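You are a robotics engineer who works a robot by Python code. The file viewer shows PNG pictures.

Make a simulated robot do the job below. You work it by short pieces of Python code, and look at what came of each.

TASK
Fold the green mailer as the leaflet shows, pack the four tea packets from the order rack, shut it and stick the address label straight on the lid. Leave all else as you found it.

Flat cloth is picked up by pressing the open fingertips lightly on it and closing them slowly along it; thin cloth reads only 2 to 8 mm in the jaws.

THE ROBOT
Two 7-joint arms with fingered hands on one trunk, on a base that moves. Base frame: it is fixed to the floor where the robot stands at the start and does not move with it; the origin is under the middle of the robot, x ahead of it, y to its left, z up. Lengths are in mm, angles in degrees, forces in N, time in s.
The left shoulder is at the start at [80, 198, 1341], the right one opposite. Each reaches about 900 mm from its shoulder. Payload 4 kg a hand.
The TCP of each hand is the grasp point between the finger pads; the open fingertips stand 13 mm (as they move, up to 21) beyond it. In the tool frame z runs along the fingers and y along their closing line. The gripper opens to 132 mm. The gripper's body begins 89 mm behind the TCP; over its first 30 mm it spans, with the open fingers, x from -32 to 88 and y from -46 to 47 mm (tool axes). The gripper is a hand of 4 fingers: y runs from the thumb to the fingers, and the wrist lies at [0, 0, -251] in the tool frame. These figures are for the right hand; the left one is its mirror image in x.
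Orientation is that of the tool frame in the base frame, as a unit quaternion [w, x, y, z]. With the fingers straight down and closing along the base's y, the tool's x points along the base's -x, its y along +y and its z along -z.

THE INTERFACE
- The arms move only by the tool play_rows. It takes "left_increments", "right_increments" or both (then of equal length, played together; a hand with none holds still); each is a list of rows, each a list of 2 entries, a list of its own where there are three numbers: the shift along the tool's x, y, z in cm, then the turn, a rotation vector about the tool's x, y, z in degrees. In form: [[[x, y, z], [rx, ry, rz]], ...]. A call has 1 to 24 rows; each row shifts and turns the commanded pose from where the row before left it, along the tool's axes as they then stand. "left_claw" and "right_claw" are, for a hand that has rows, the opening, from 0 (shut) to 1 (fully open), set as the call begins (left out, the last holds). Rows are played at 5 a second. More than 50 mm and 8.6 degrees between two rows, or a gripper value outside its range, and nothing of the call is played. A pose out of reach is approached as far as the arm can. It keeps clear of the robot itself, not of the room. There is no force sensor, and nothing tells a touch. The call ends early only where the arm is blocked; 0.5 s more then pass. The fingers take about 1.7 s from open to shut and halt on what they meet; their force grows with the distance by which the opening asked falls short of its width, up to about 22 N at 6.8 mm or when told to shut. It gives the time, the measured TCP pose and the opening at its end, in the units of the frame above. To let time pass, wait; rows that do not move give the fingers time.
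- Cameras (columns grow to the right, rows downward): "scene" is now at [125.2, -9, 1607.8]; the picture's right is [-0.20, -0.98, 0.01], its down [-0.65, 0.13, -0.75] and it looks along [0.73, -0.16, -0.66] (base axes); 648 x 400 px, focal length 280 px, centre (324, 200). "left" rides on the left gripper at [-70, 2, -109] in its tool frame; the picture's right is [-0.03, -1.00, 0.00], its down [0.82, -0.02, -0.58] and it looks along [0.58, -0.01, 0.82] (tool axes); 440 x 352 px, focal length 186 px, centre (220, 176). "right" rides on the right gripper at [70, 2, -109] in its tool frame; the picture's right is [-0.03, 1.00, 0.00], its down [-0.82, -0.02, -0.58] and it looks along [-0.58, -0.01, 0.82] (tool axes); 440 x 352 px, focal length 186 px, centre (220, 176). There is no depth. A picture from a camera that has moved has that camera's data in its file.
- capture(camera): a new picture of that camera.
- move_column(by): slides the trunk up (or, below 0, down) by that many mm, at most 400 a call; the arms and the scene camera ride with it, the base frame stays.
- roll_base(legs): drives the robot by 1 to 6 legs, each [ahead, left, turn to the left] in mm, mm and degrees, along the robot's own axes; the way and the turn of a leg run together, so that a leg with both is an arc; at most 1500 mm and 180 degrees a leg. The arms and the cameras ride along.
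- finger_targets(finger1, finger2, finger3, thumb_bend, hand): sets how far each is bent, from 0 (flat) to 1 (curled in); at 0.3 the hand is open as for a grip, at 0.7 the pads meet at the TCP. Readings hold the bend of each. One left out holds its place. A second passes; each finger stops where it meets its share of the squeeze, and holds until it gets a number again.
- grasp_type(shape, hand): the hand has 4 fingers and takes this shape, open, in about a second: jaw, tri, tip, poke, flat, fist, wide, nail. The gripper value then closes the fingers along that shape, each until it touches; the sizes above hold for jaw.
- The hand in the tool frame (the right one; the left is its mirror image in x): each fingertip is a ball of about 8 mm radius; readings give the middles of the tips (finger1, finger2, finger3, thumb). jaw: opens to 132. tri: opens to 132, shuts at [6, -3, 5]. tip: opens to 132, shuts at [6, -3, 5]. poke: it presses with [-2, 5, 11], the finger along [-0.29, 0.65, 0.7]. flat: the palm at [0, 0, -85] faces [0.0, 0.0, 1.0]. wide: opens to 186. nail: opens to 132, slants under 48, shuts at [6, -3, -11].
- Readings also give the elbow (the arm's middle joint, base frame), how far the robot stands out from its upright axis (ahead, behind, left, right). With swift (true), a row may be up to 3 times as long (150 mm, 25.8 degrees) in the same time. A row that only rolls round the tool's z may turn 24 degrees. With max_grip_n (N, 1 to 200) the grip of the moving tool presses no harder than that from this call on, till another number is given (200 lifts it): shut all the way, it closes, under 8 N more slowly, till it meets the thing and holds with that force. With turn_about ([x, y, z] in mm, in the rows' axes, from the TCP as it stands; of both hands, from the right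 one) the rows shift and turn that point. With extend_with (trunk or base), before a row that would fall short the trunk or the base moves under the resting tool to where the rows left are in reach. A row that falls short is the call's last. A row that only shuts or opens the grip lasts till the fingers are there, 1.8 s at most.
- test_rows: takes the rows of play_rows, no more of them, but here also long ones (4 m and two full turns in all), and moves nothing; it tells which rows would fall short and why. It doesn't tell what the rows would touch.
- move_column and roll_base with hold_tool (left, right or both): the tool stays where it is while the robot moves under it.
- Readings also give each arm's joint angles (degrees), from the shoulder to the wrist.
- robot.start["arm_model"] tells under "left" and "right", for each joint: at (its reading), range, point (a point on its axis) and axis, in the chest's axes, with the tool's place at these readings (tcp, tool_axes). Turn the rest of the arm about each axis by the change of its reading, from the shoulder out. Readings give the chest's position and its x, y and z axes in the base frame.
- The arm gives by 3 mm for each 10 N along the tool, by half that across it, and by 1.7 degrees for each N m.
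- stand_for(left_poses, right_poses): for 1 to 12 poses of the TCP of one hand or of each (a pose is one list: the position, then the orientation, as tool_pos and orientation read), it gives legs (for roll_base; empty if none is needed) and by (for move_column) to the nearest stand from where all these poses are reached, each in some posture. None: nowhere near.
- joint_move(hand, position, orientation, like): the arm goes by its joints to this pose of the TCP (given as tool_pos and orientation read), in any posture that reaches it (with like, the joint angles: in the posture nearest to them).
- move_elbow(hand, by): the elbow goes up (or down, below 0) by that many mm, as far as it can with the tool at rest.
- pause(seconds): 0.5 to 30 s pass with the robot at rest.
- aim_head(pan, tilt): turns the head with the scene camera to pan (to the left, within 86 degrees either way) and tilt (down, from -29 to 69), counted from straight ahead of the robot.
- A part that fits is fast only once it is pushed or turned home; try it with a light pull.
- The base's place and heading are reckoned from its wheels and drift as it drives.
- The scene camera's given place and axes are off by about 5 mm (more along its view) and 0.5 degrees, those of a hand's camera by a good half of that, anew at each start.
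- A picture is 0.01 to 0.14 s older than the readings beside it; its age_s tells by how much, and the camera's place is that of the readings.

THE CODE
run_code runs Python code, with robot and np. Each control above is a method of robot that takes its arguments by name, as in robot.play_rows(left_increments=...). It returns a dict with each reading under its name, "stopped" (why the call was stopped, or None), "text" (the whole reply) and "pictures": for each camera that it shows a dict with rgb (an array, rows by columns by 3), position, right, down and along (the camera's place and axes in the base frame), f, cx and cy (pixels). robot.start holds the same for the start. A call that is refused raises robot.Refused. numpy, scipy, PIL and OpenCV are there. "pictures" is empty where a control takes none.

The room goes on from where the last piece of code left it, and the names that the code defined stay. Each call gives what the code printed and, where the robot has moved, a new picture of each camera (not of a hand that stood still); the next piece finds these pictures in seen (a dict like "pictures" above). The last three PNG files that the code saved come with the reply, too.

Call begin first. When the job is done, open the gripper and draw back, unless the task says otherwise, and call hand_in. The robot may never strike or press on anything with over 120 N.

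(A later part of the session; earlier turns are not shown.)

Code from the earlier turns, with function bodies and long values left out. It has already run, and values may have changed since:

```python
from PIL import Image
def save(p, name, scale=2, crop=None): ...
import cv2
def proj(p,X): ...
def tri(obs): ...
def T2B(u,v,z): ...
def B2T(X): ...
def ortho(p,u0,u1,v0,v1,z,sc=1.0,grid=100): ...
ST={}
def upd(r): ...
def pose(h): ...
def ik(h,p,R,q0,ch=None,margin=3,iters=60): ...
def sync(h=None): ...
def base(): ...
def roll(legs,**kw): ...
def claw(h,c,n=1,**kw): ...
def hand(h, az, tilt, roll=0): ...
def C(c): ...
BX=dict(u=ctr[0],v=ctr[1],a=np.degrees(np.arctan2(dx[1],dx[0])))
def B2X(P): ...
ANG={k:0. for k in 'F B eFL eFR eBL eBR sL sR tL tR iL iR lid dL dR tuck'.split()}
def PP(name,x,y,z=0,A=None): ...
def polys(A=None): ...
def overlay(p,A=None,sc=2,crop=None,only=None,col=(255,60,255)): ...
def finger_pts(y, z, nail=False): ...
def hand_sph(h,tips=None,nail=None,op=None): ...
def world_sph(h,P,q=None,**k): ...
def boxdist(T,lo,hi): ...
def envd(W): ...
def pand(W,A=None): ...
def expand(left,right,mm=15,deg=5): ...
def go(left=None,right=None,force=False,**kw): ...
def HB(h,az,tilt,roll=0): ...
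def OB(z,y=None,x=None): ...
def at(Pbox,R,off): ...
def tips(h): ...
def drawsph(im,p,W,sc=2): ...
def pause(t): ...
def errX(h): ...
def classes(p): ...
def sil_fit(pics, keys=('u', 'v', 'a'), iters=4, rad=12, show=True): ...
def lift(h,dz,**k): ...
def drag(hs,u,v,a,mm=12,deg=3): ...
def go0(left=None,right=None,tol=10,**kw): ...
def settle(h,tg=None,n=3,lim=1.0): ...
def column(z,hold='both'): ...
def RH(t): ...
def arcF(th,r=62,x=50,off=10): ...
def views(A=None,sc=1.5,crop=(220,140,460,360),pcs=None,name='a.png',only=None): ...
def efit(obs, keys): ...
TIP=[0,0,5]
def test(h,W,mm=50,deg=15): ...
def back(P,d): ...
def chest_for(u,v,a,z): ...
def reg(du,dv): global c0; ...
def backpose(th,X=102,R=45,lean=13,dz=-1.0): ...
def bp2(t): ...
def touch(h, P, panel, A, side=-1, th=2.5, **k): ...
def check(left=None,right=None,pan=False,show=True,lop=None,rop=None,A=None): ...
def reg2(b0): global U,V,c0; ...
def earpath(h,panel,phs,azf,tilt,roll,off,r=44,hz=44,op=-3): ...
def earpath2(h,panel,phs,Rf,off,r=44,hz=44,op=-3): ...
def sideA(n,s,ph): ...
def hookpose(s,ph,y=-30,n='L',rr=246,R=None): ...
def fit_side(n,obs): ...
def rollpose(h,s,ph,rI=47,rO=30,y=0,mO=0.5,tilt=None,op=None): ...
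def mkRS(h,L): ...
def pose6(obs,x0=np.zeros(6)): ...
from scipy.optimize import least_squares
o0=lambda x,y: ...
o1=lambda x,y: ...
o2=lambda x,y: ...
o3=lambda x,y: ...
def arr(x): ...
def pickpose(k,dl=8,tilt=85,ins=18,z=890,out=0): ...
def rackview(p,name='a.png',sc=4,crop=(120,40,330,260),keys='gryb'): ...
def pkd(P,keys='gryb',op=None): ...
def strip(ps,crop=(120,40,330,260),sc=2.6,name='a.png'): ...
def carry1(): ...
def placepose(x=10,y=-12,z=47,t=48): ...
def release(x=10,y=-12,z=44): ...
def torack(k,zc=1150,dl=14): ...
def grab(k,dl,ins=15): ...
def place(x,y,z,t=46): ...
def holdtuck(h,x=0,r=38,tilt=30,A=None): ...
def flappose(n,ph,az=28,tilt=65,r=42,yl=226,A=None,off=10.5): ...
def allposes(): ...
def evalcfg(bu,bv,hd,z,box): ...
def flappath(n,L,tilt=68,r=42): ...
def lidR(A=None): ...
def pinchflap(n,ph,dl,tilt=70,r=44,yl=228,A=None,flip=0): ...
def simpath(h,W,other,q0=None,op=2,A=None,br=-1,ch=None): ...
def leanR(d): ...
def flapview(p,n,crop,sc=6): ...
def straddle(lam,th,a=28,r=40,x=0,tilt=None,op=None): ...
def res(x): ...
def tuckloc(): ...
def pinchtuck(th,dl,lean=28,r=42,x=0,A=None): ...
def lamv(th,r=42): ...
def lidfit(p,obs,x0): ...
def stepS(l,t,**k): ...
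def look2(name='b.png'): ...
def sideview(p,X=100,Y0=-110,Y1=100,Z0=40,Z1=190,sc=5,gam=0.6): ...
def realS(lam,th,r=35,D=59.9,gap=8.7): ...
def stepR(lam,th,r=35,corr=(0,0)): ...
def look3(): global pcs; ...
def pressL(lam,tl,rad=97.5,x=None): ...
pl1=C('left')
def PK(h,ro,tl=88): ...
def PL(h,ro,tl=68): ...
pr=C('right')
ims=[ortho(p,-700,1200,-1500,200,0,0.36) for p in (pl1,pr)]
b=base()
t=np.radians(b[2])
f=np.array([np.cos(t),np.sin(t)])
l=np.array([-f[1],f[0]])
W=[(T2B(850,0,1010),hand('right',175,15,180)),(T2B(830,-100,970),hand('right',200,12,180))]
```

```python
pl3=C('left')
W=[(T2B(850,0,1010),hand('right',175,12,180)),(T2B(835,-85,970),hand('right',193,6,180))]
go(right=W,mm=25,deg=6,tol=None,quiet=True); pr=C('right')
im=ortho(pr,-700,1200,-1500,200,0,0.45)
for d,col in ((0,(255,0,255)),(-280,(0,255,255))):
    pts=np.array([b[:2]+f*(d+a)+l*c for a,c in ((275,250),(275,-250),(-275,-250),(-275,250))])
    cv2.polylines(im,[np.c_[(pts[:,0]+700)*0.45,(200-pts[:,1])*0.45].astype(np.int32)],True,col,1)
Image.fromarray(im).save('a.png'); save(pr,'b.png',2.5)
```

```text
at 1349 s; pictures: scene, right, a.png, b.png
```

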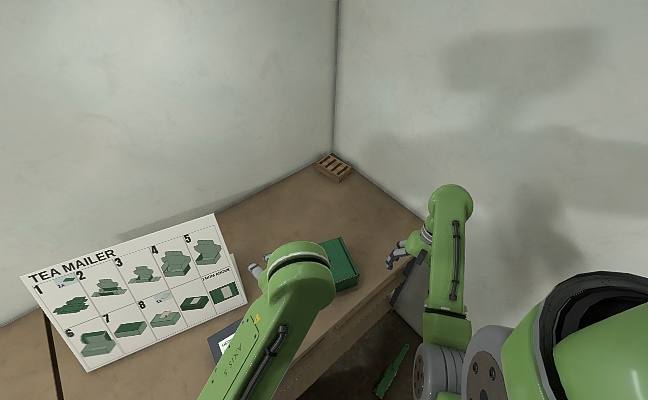

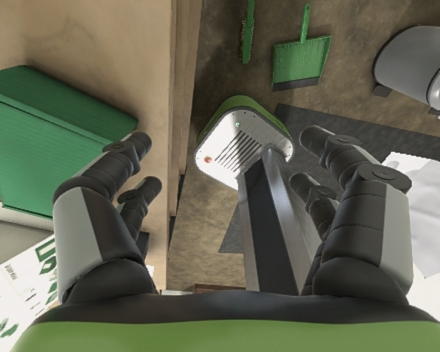

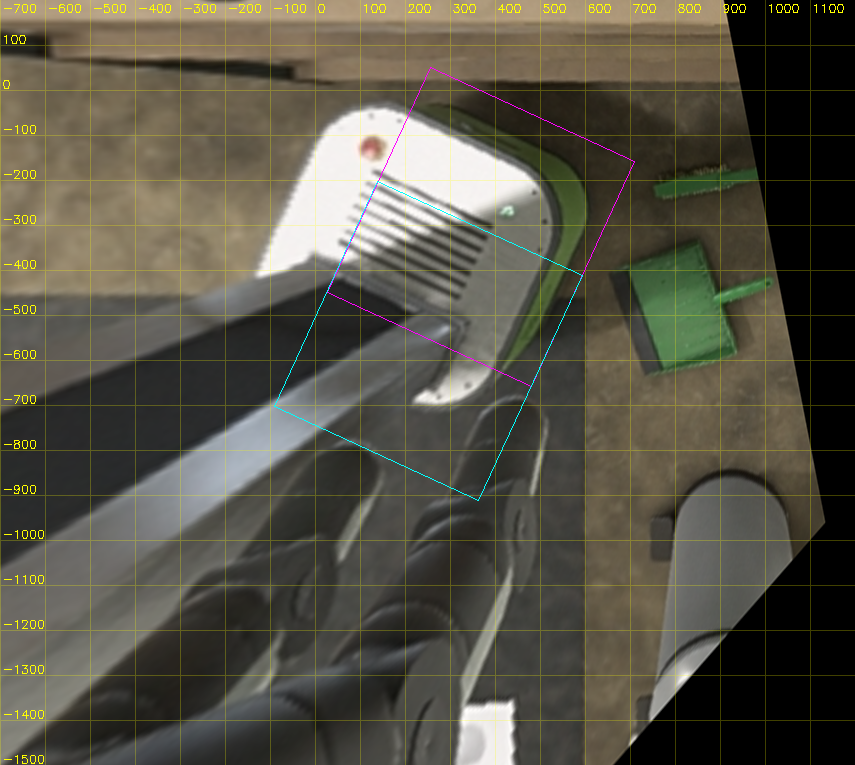

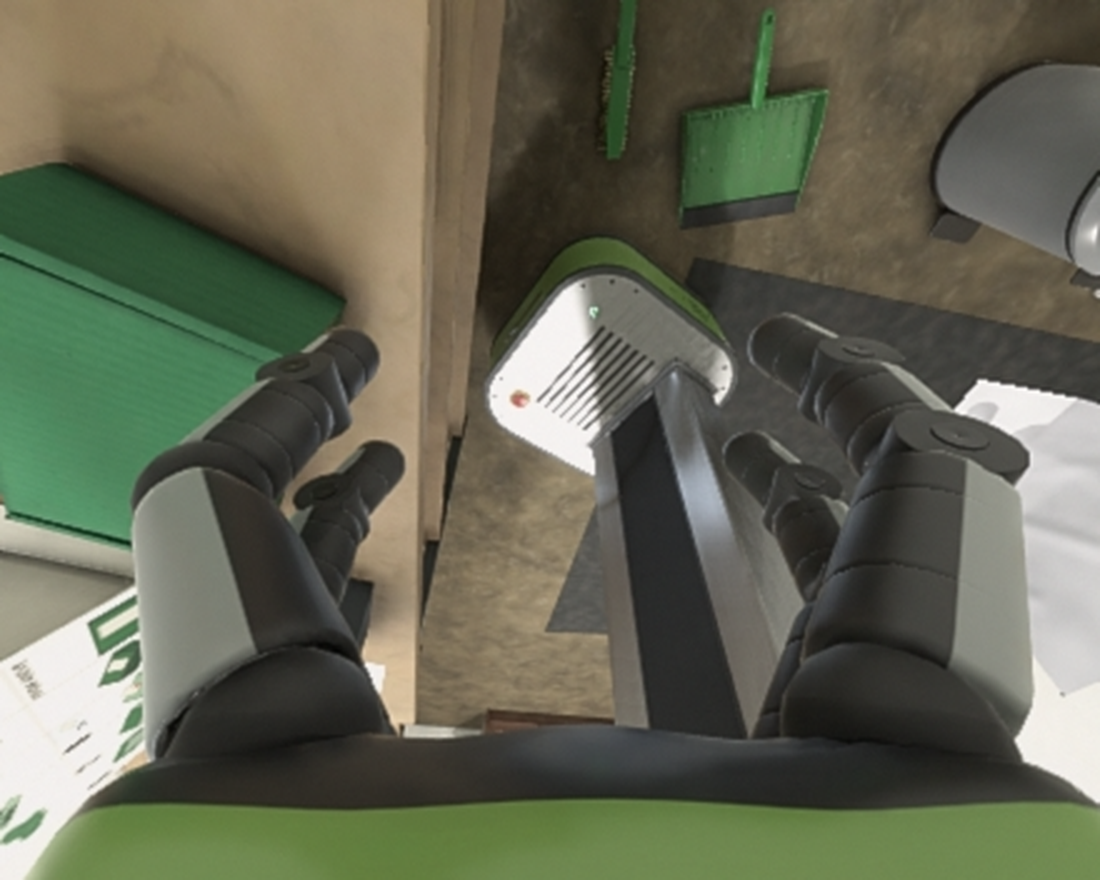

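```python
go(right=[(T2B(850,0,1010),hand('right',175,12,180)),(T2B(900,80,1060),hand('right',150,22,180))],mm=25,deg=6,tol=None,quiet=True)
pcs=[C('scene'),C('left'),C('right')]; ANG.update(lid=92,tuck=90); sil_fit(pcs); b0=dict(BX)
roll([[-250,0,0]])
upd(robot.aim_head(pan=0,tilt=48))
pcs=[C('scene'),C('left'),C('right')]; sil_fit(pcs,rad=20,iters=5); views(pcs=pcs,crop=(220,90,460,300)); print(b0,BX)
```

```text
fit {'u': 686.0, 'v': 135.7, 'a': -19.4} n 549 med 0.92
stopped None base [ 259.96 -536.69   65.25]
fit {'u': 689.9, 'v': 136.0, 'a': -20.1} n 594 med 1.02
{'u': 685.9526187038443, 'v': 135.66783537587565, 'a': -19.389203110059647} {'u': 689.9014857725415, 'v': 135.99788980148065, 'a': -20.13896775717787}
at 1355 s; pictures: scene, right, left, a.png
```

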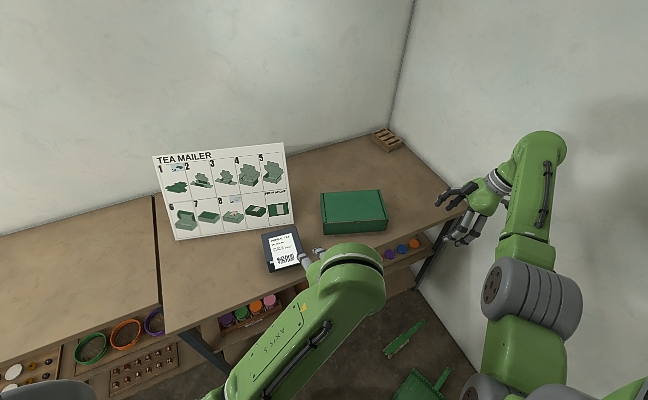

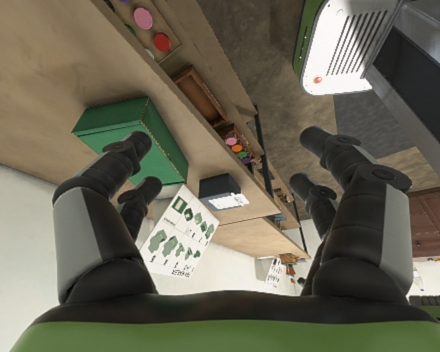

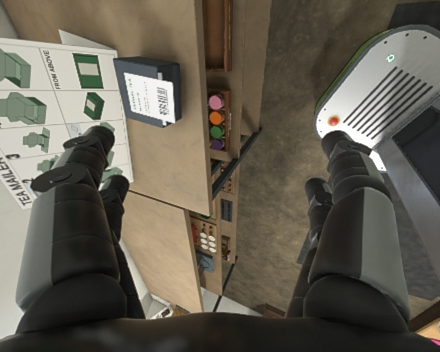

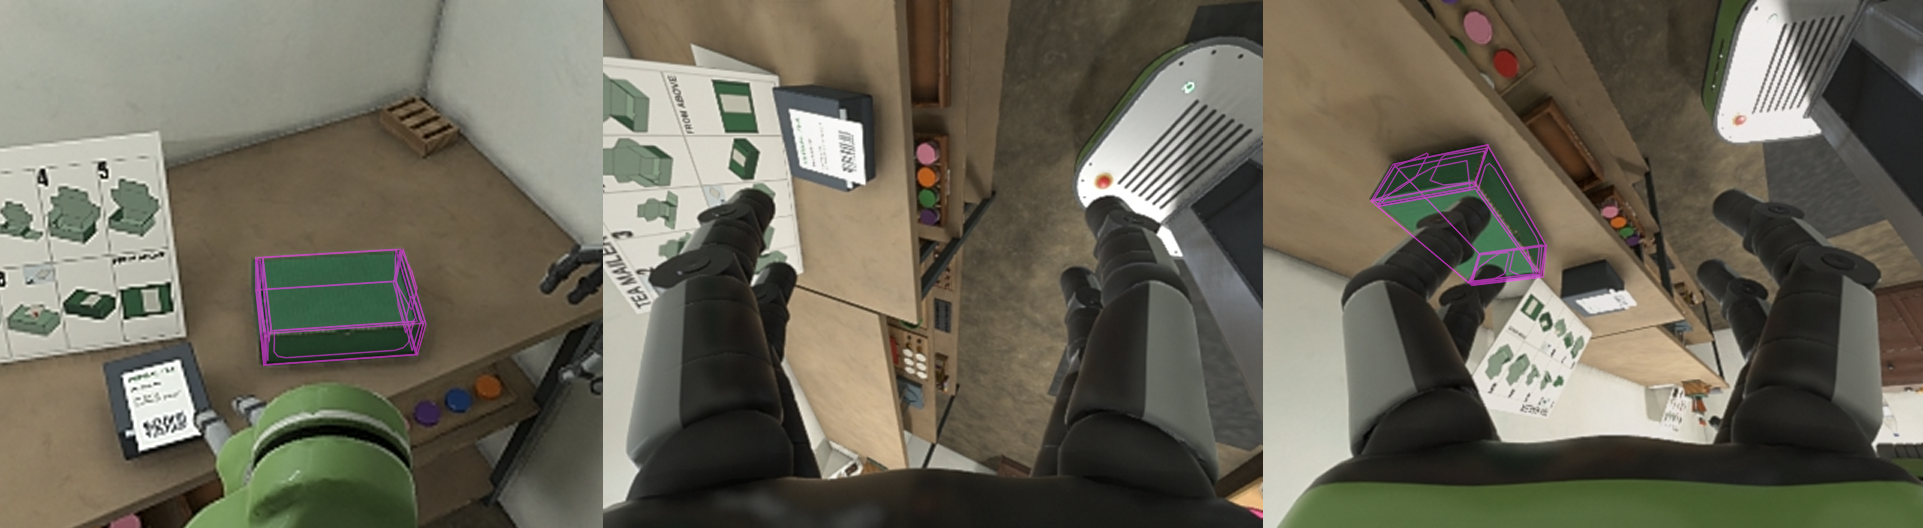

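```python
pl4=pcs[1]; ps4=pcs[0]
upd(robot.move_column(by=-80)); sync(); print(B2T(pose('left')[0]),B2T(pose('right')[0]),ST['chest position'])
W=[(T2B(390,-110,980),hand('left',86,45,90)),(T2B(385,-70,930),hand('left',84,70,90)),(T2B(381,-50,905),hand('left',84,85,90))]
simpath('left',[pose('left')]+W,pose('right'),q0=ST['left_joint angles'],op=60); test('left',W); check(left=W)
```

```text
[ 409.44 -187.55 1005.6 ] [ 794.97 -151.84  982.3 ] [54.3, -263.2, 1308.2]
  err 0 {'disp': 33} [-48, -46, 93, 75, 34, -147, 118] [-48, -39, 45, 92, -42, -85, 99] [-47, -32, 34, 82, -66, -77, 117]
every row is in reach
check {} ik {'left': 0.0} {'left': [-47, -33, 36, 80, -66, -77, 117]}
at 1357 s; pictures: scene, right, left
```

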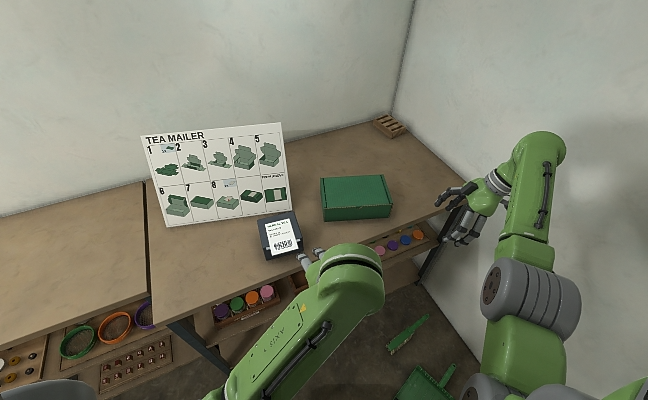

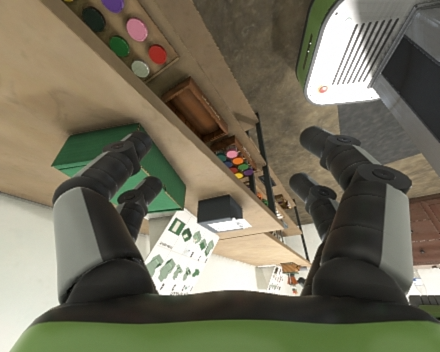

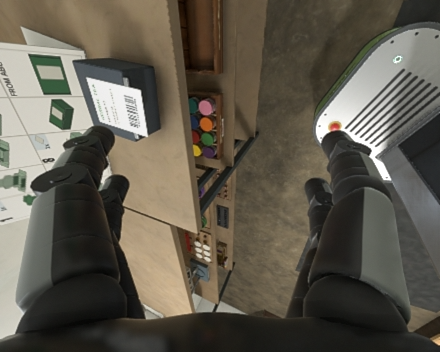

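```python
PLs=[C('left')]
for w in W:
    go(left=w,lc=0.45,mm=20,deg=6,tol=None,quiet=True); pause(0.5); PLs.append(C('left'))
Image.fromarray(np.vstack([np.hstack([cv2.resize(p['rgb'],None,fx=2,fy=2,interpolation=cv2.INTER_CUBIC) for p in PLs[i:i+2]]) for i in (0,2)])).save('a.png')
```

```text
at 1363 s; pictures: scene, left, a.png
```

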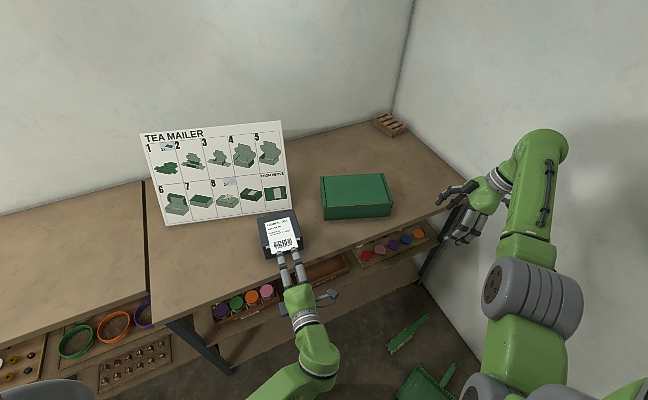

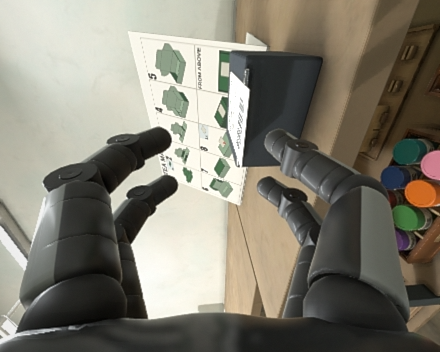

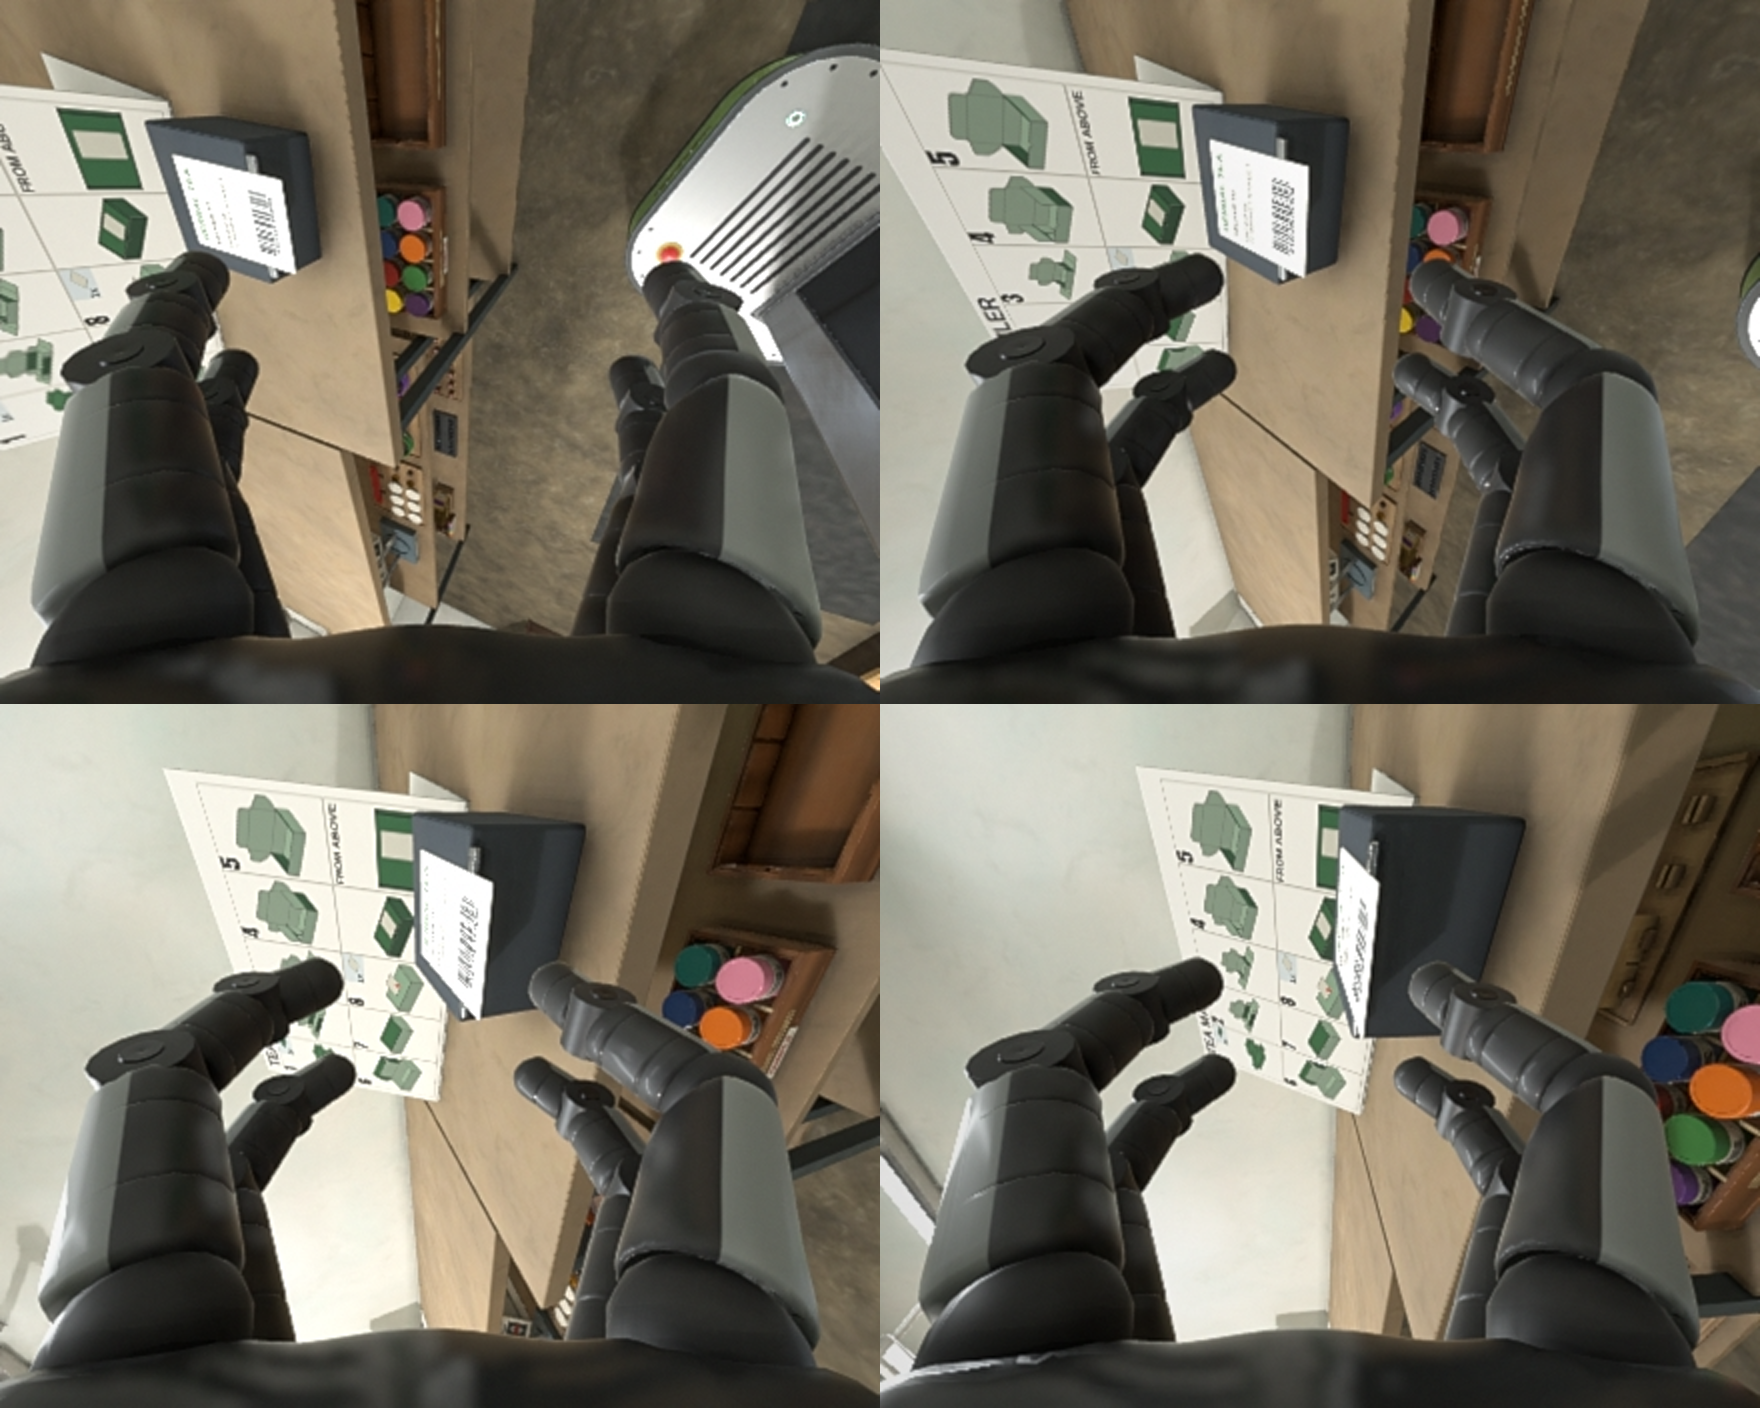

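```python
cs={'FR':[(172,155),(329,138),(420,145),(460,141)],'NR':[(281,180),(428,165),(493,178),(499,178)],'NL':[(296,274),(426,276),(480,315),(483,332)],'FL':[(203,246),(342,236),(420,253),(458,258)]}
for k,v in cs.items():
    P,e=tri([(p,a/2,b_/2) for p,(a,b_) in zip(PLs,v)]); print(k,np.round(B2T(P),1),e)
def labc(x):
    u,v,z,a,w,L=x; a=np.radians(a); f=np.array([np.cos(a),np.sin(a)]); r=np.array([f[1],-f[0]])
    return {k:T2B(*(np.array([u,v])+f*fy*L+r*fx*w/2),z) for k,(fx,fy) in dict(FR=(1,1),NR=(1,0),NL=(-1,0),FL=(-1,1)).items()}
res=least_squares(lambda x:np.concatenate([proj(p,labc(x)[k])-np.array(q)/2 for k,v in cs.items() for p,q in zip(PLs,v)]),[388,5,882,84,76,112]); LB=res.x; print(np.round(LB,1),np.abs(res.fun).max())
```

```text
FR [442.3 114.5 876. ] [[-0.3, -0.2], [0.1, 0.7], [0.5, 0.6], [-0.2, -1.3]]
NR [428.8   0.2 874.8] [[-0.3, -0.3], [0.3, 0.8], [0.2, 1.0], [0.0, -1.8]]
NL [352.4   8.6 875.1] [[0.1, -0.5], [-0.4, 0.4], [0.3, 0.2], [-0.1, 0.1]]
FL [362.5 122.2 875.3] [[-0.2, 0.2], [-0.2, 0.6], [1.7, 0.1], [-1.2, -1.0]]
[390.1   4.9 874.9  83.9  78.3 115.2] 2.1296798680593696
at 1363 s; pictures: none, as the robot has not moved
```

```python
def LP(s,dz=0,tl=90,dx=0):
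    a=np.radians(LB[3]); f=np.array([np.cos(a),np.sin(a)]); r=np.array([f[1],-f[0]]); R=hand('left',LB[3],tl,90)
    return (T2B(*(LB[:2]+f*s+r*dx),LB[2]+dz)-R@np.array(TIP,float),R)
LB[2]=875.3
go(left=LP(-18),lc=0.25,mm=10,deg=3,tol=None,force=True,quiet=True); pause(0.6); settle('left')
def tipsT(h):
    p,R=pose(h); return np.round([B2T(p+R@np.array(t)) for t in ST[h+'_fingertips']],1)
print(tipsT('left'))
def labov(p,sc=4,crop=(130,40,330,260)):
    im=cv2.resize(p['rgb'][crop[1]:crop[3],crop[0]:crop[2]],None,fx=sc,fy=sc,interpolation=cv2.INTER_CUBIC)
    for k,P in labc(LB).items(): cv2.circle(im,tuple(np.round((proj(p,P)-crop[:2])*sc).astype(int).tolist()),3,(255,0,255),-1)
    return im
p5=C('left'); Image.fromarray(labov(p5)).save('a.png')
```

```text
[[404.1 -15.9 898.6]
 [368.7 -11.3 898.1]
 [368.7 -11.2 850.1]
 [403.9 -15.3 849. ]]
at 1366 s; pictures: scene, left, a.png
```

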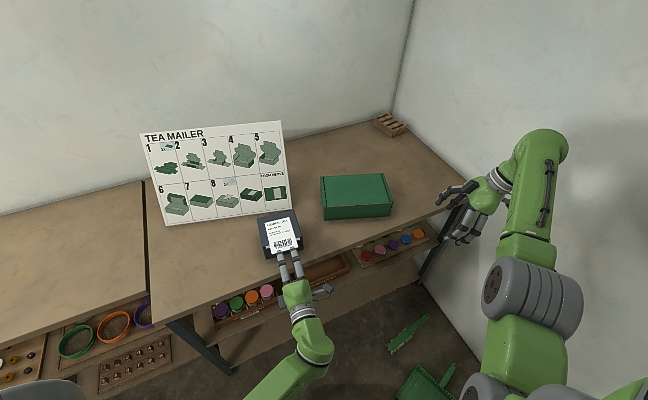

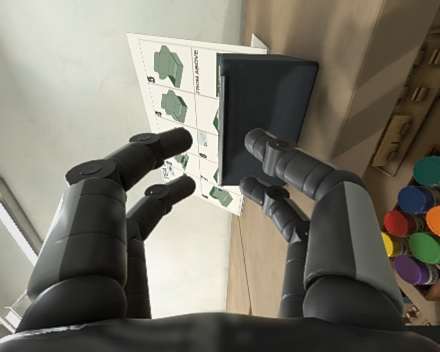

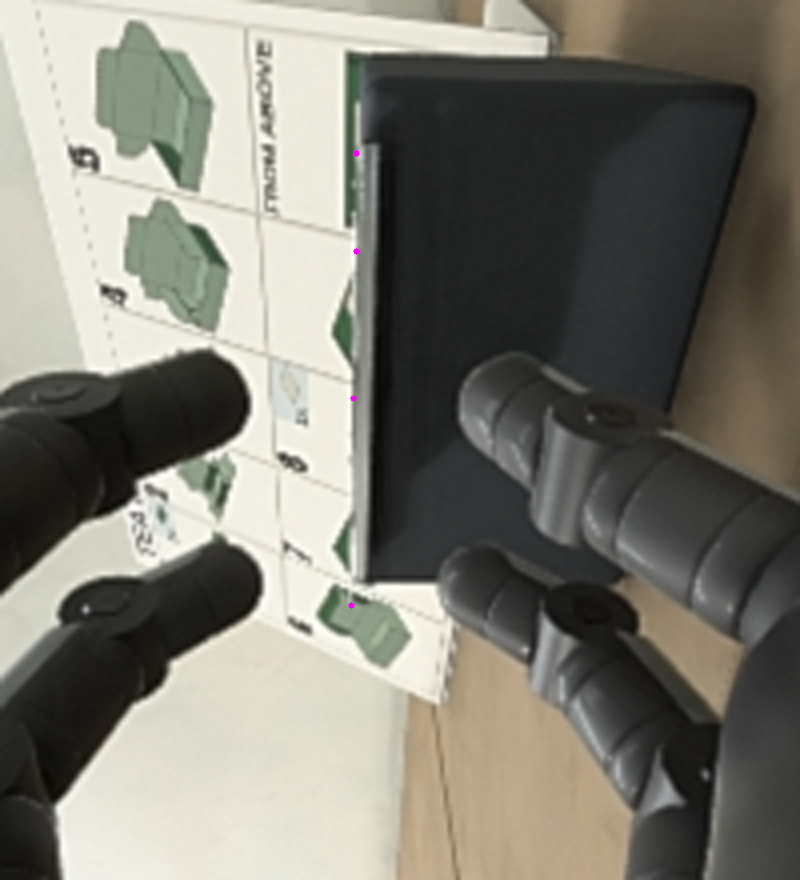

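```python
go(left=LP(11,dz=-0.3),mm=6,deg=3,tol=None,force=True,quiet=True); settle('left'); print(tipsT('left'))
p6=C('left'); Image.fromarray(labov(p6)).save('a.png'); save(C('scene'),'b.png',8,(245,205,325,300))
```

```text
[[409.1  12.5 899.4]
 [373.7  16.8 899.1]
 [373.5  17.4 851.1]
 [408.8  13.7 849.8]]
at 1369 s; pictures: scene, left, a.png, b.png
```

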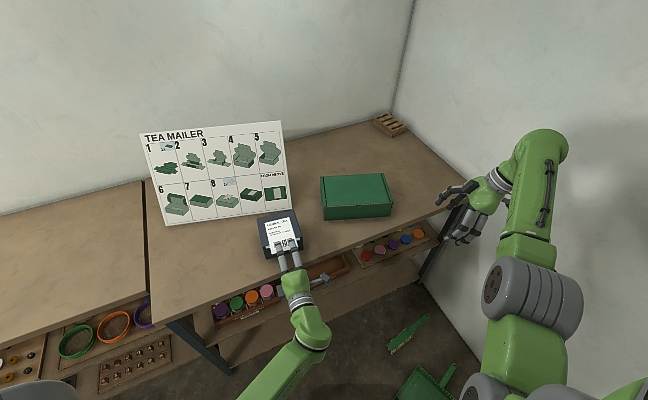

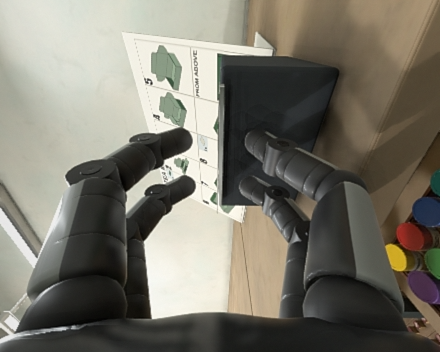

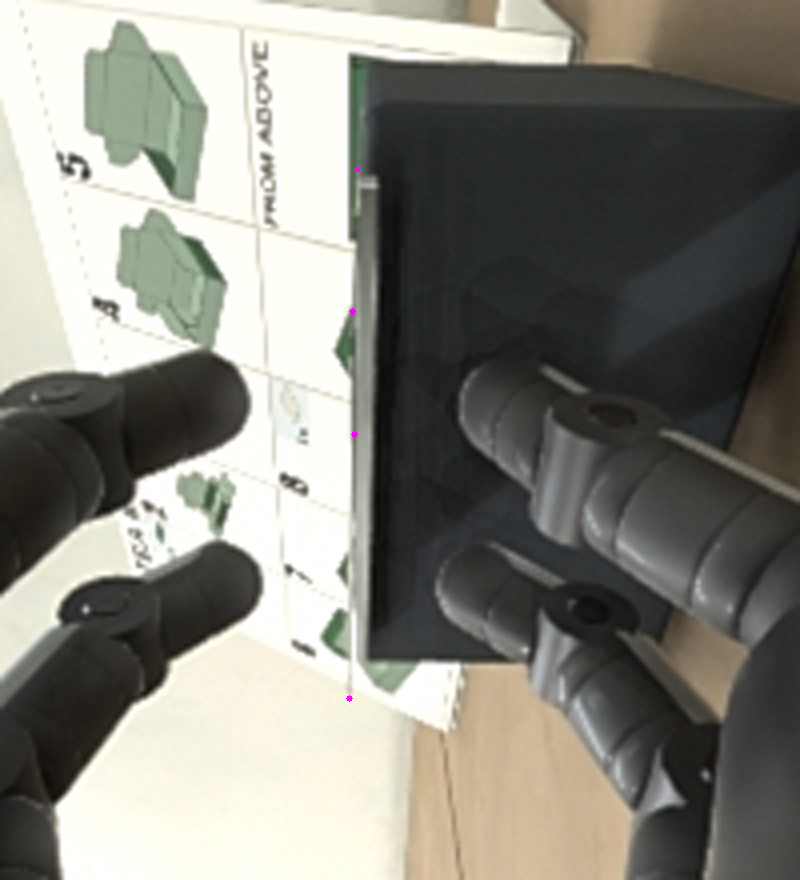

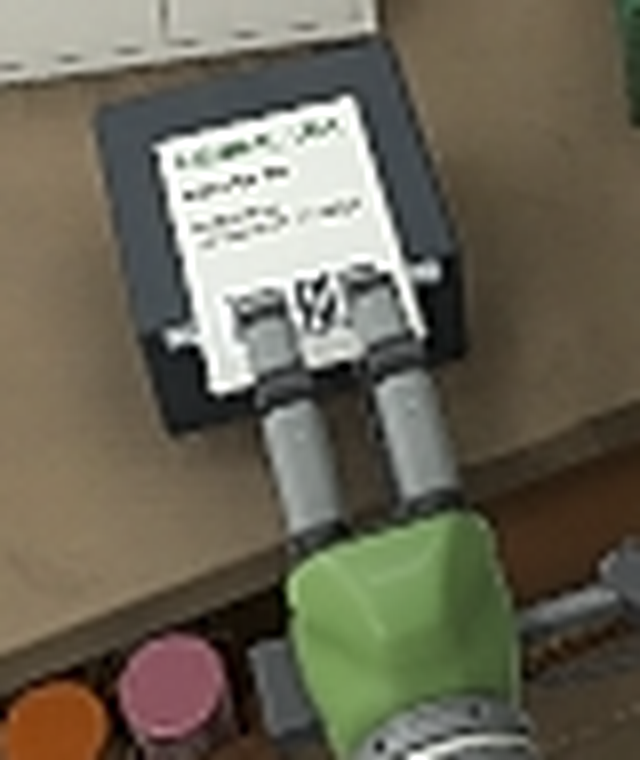

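```python
claw('left',0.08,3); print(tipsT('left')); claw('left',0,5,max_grip_n=14); print(tipsT('left'),ST['left_opening'])
p7=C('left'); Image.fromarray(labov(p7)).save('a.png'); save(C('scene'),'b.png',8,(245,205,325,300))
```

```text
[[409.   13.8 889.7]
 [373.3  16.9 888.2]
 [373.1  16.7 862.5]
 [408.2  12.9 861.4]]
[[408.8  11.8 879.8]
 [373.2  16.4 881.3]
 [372.5  17.  869.9]
 [408.8  12.8 870.7]] 0.0
at 1372 s; pictures: scene, left, a.png, b.png
```

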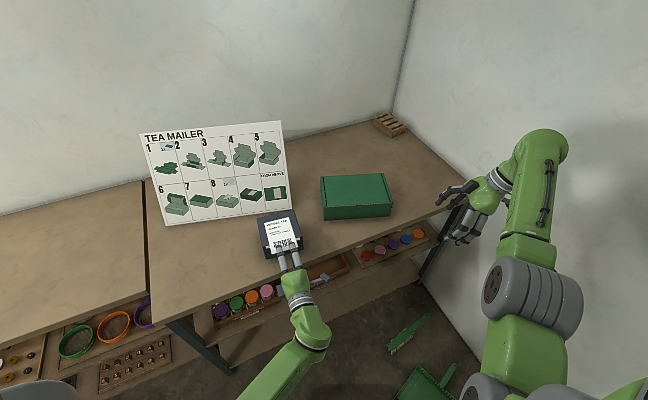

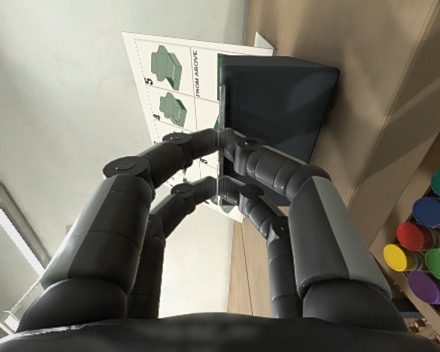

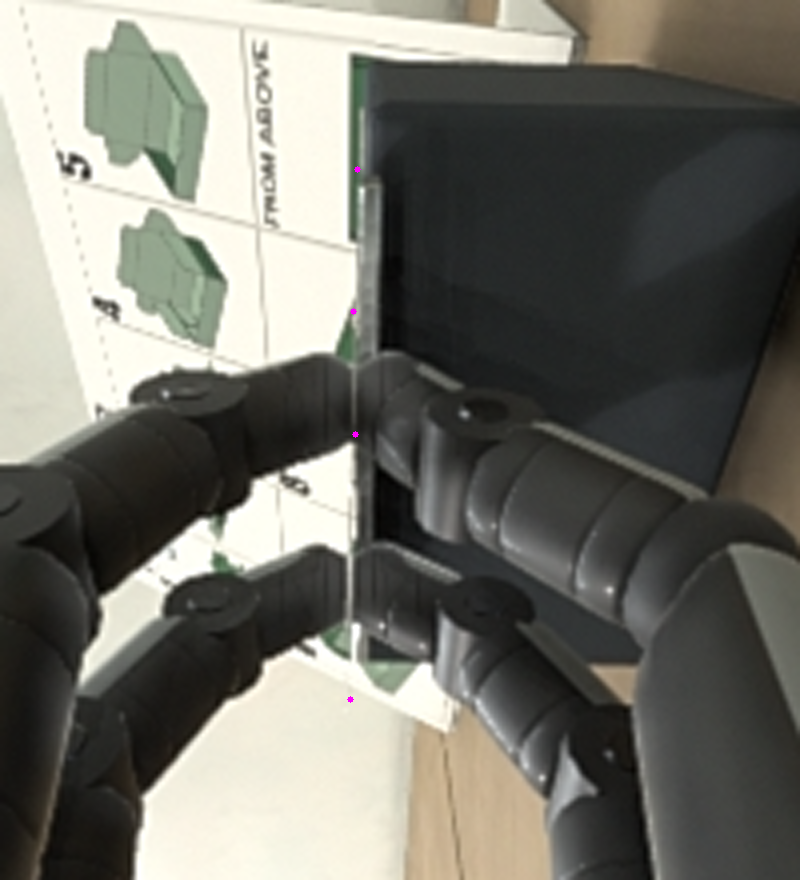

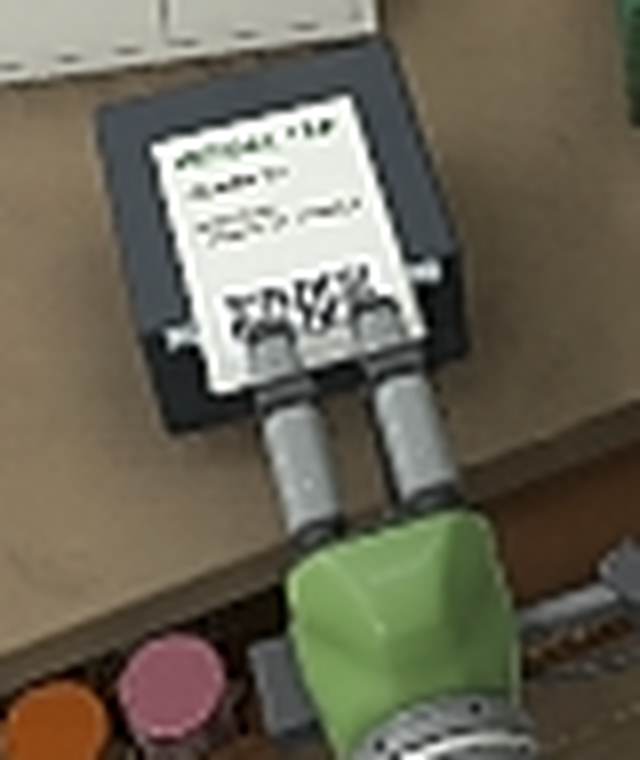

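```python
go(left=LP(3,dz=3),mm=2,deg=3,tol=None,force=True,quiet=True); print(np.round(errX('left'),1))
p8=C('left'); s8=C('scene')
go(left=LP(-8,dz=12),mm=3,deg=3,tol=None,force=True,quiet=True); print(np.round(errX('left'),1))
p9=C('left'); s9=C('scene')
Image.fromarray(np.hstack([labov(p8),labov(p9)])).save('a.png'); strip([s8,s9],(245,205,325,300),7,'b.png')
```

```text
[-1.8  0.5 -0.5]
[-0.1 -0.7  1.8]
at 1375 s; pictures: scene, left, a.png, b.png
```

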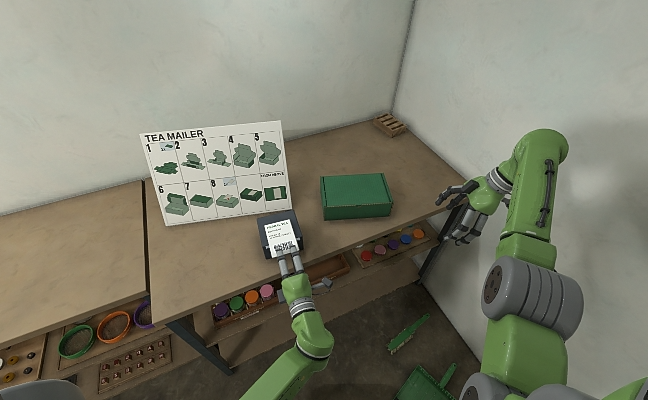

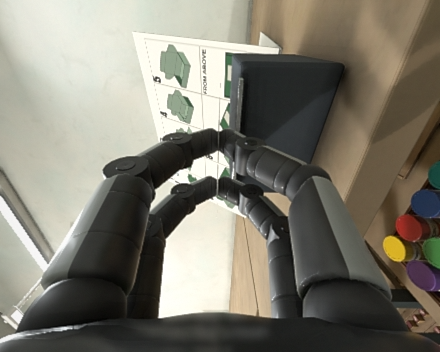

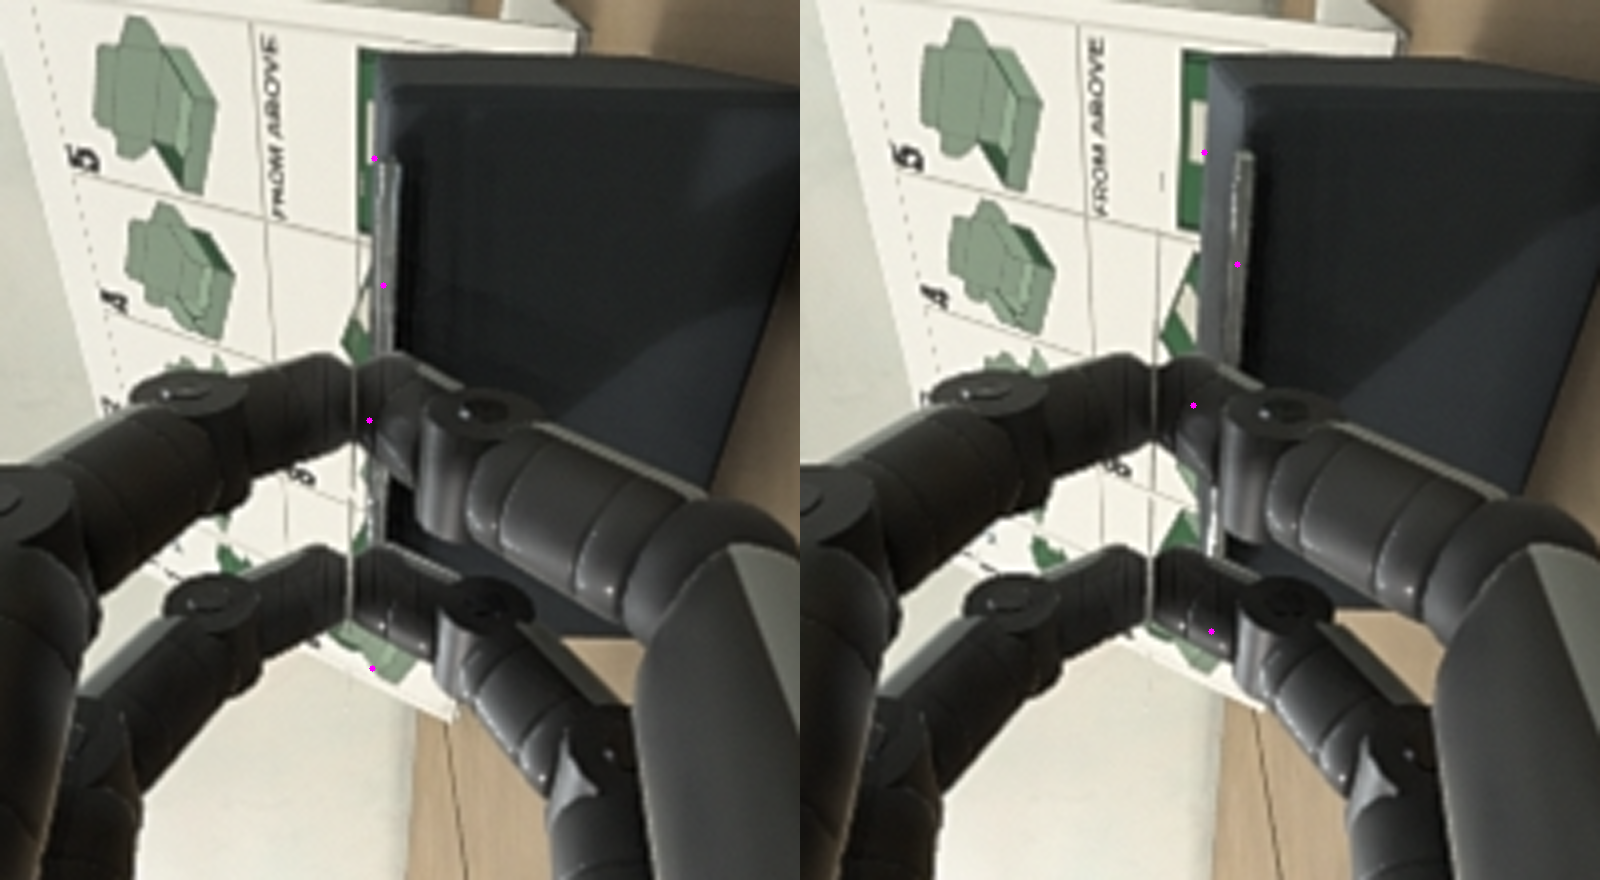

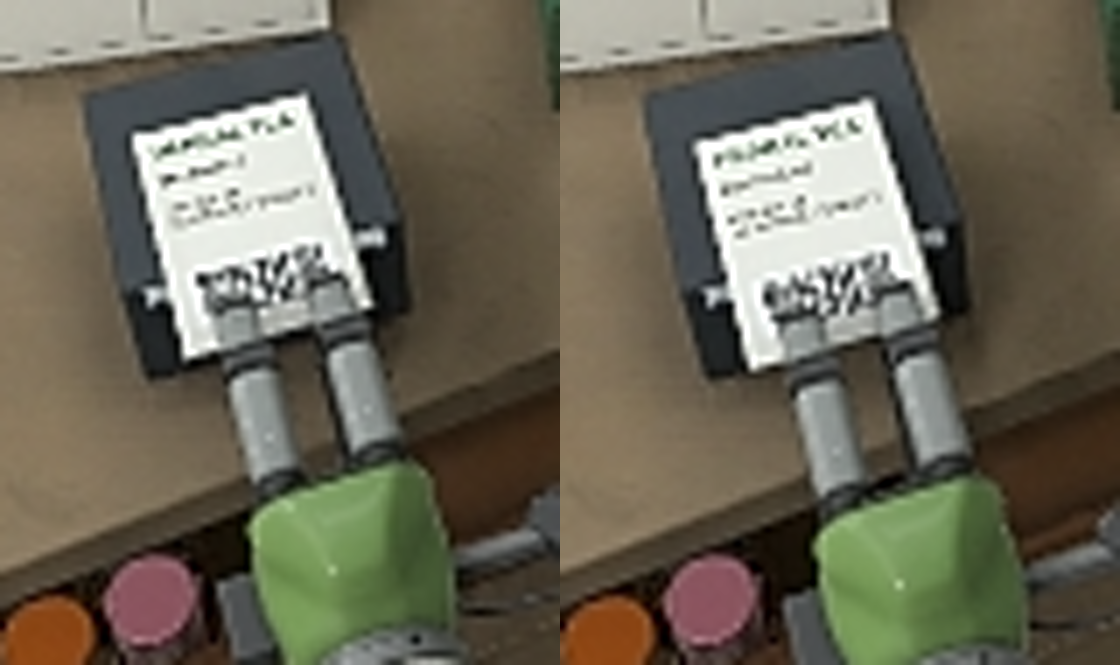

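```python
go(left=LP(-30,dz=50),mm=10,deg=3,tol=None,force=True,quiet=True)
save(PLs[1],'a.png',14,(112,38,168,100))
ch=chest_for(365,-350,65,1320)
f_=lambda h,P,q0:(lambda r:(np.round(r[0]).astype(int).tolist(),round(r[1],1)))(ik(h,*P,q0,ch))
print(f_('left',at([20,-46,97],HB('left',90,75,90),TIP),[-43,16,-7,82,-44,-61,86]))
print(f_('left',at([20,-110,110],HB('left',90,75,90),TIP),[-43,16,-7,82,-44,-61,86]))
for P in (at([20,47,82],HB('right',90,8,90),TIP),at([20,47,150],HB('right',90,8,90),TIP),at([50,40,190],HB('right',90,15,90),TIP),at([20,-45,80],HB('right',90,0,90),TIP)): print(f_('right',P,ST['right_joint angles']))
W=[(T2B(450,-70,950),hand('left',78,86,90)),(T2B(577,-123,960),hand('left',70,80,90))]
check(left=W); test('left',W)
```

```text
([-58, 11, -6, 88, -51, -77, 101], np.float64(0.0))
([-67, 6, -5, 95, -47, -89, 105], np.float64(0.1))
([-10, 15, 50, 37, 37, -115, -137], np.float64(0.0))
([-10, 15, 59, 34, 43, -125, -131], np.float64(0.1))
([-7, 5, 69, 43, 44, -127, -133], np.float64(0.1))
([-11, -4, 68, 39, 46, -129, -128], np.float64(0.0))
check {} ik {'left': 0.3} {'left': [-62, -15, 44, 67, -54, -81, 102]}
every row is in reach
at 1377 s; pictures: scene, left, a.png
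```

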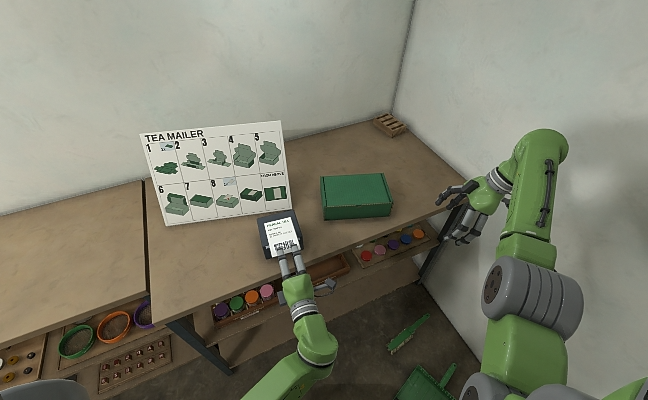

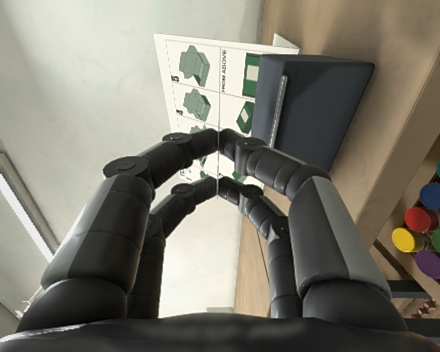

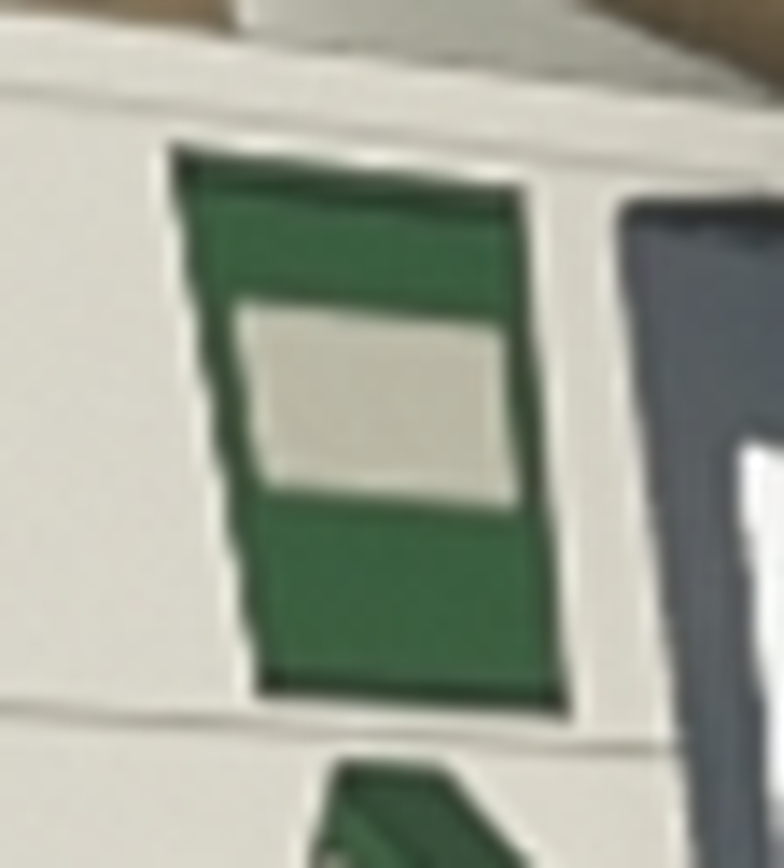

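```python
H=cv2.getPerspectiveTransform(np.float32([(170,146),(526,186),(571,718),(256,697)]),np.float32([(115,74),(115,-74),(-115,-74),(-115,74)]))
q=cv2.perspectiveTransform(np.float32([[(234,299),(503,324),(520,511),(264,486)]]),H)[0]; print(np.round(q,1),q.mean(0))
go(left=W,mm=20,deg=5,tol=None,quiet=True)
go(right=(T2B(800,-130,1020),hand('right',100,20,120)),mm=20,deg=6,tol=None,quiet=True)
print(ST['left_joint angles'],ST['right_joint angles'],ST['chest position'],ST['stands out'])
```

```text
[[ 58.1  57. ]
 [ 58.9 -58.6]
 [-20.4 -58.5]
 [-18.9  55.9]] [19.4  -1.06]
[-63.3, -14.1, 42.5, 67.3, -53.8, -82.4, 103.3] [22.5, 3.8, 74.0, 41.9, 69.6, -136.7, -148.3] [54.1, -264.6, 1303.3] [659.0, 275.0, 322.0, 439.0]
at 1381 s; pictures: scene, right, left
```

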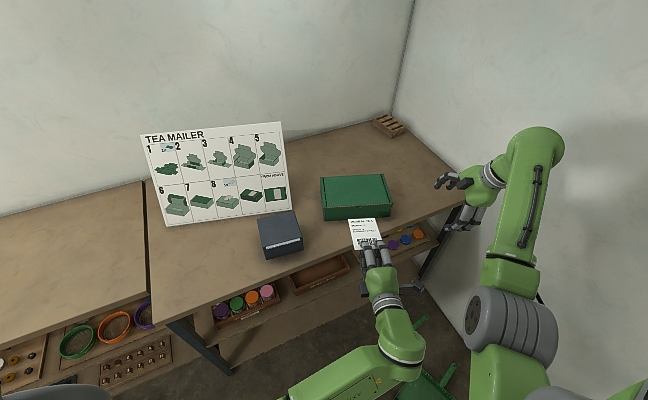

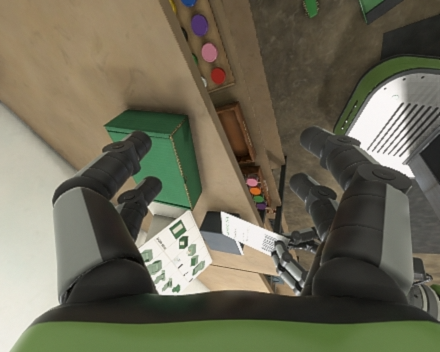

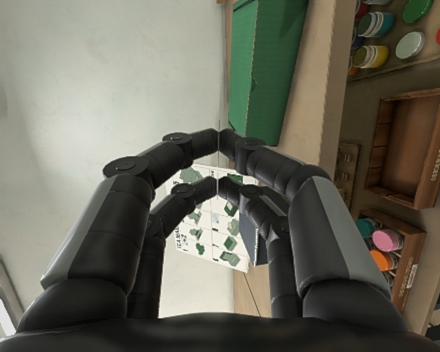

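```python
roll([[215,-8,0]]); upd(robot.move_column(by=18)); sync()
upd(robot.aim_head(pan=-10,tilt=52))
pcs=[C('scene'),C('left'),C('right')]; sil_fit(pcs,rad=16,iters=5); views(pcs=pcs,crop=(220,110,460,320)); print(B2X(pose('left')[0]),B2X(pose('right')[0]))
```

```text
stopped None base [ 357.68 -338.67   65.35]
fit {'u': 685.9, 'v': 133.4, 'a': -19.2} n 634 med 1.05
[ 12.67 -64.5  172.  ] [227.03   1.91 230.2 ]
at 1386 s; pictures: scene, right, left, a.png
```

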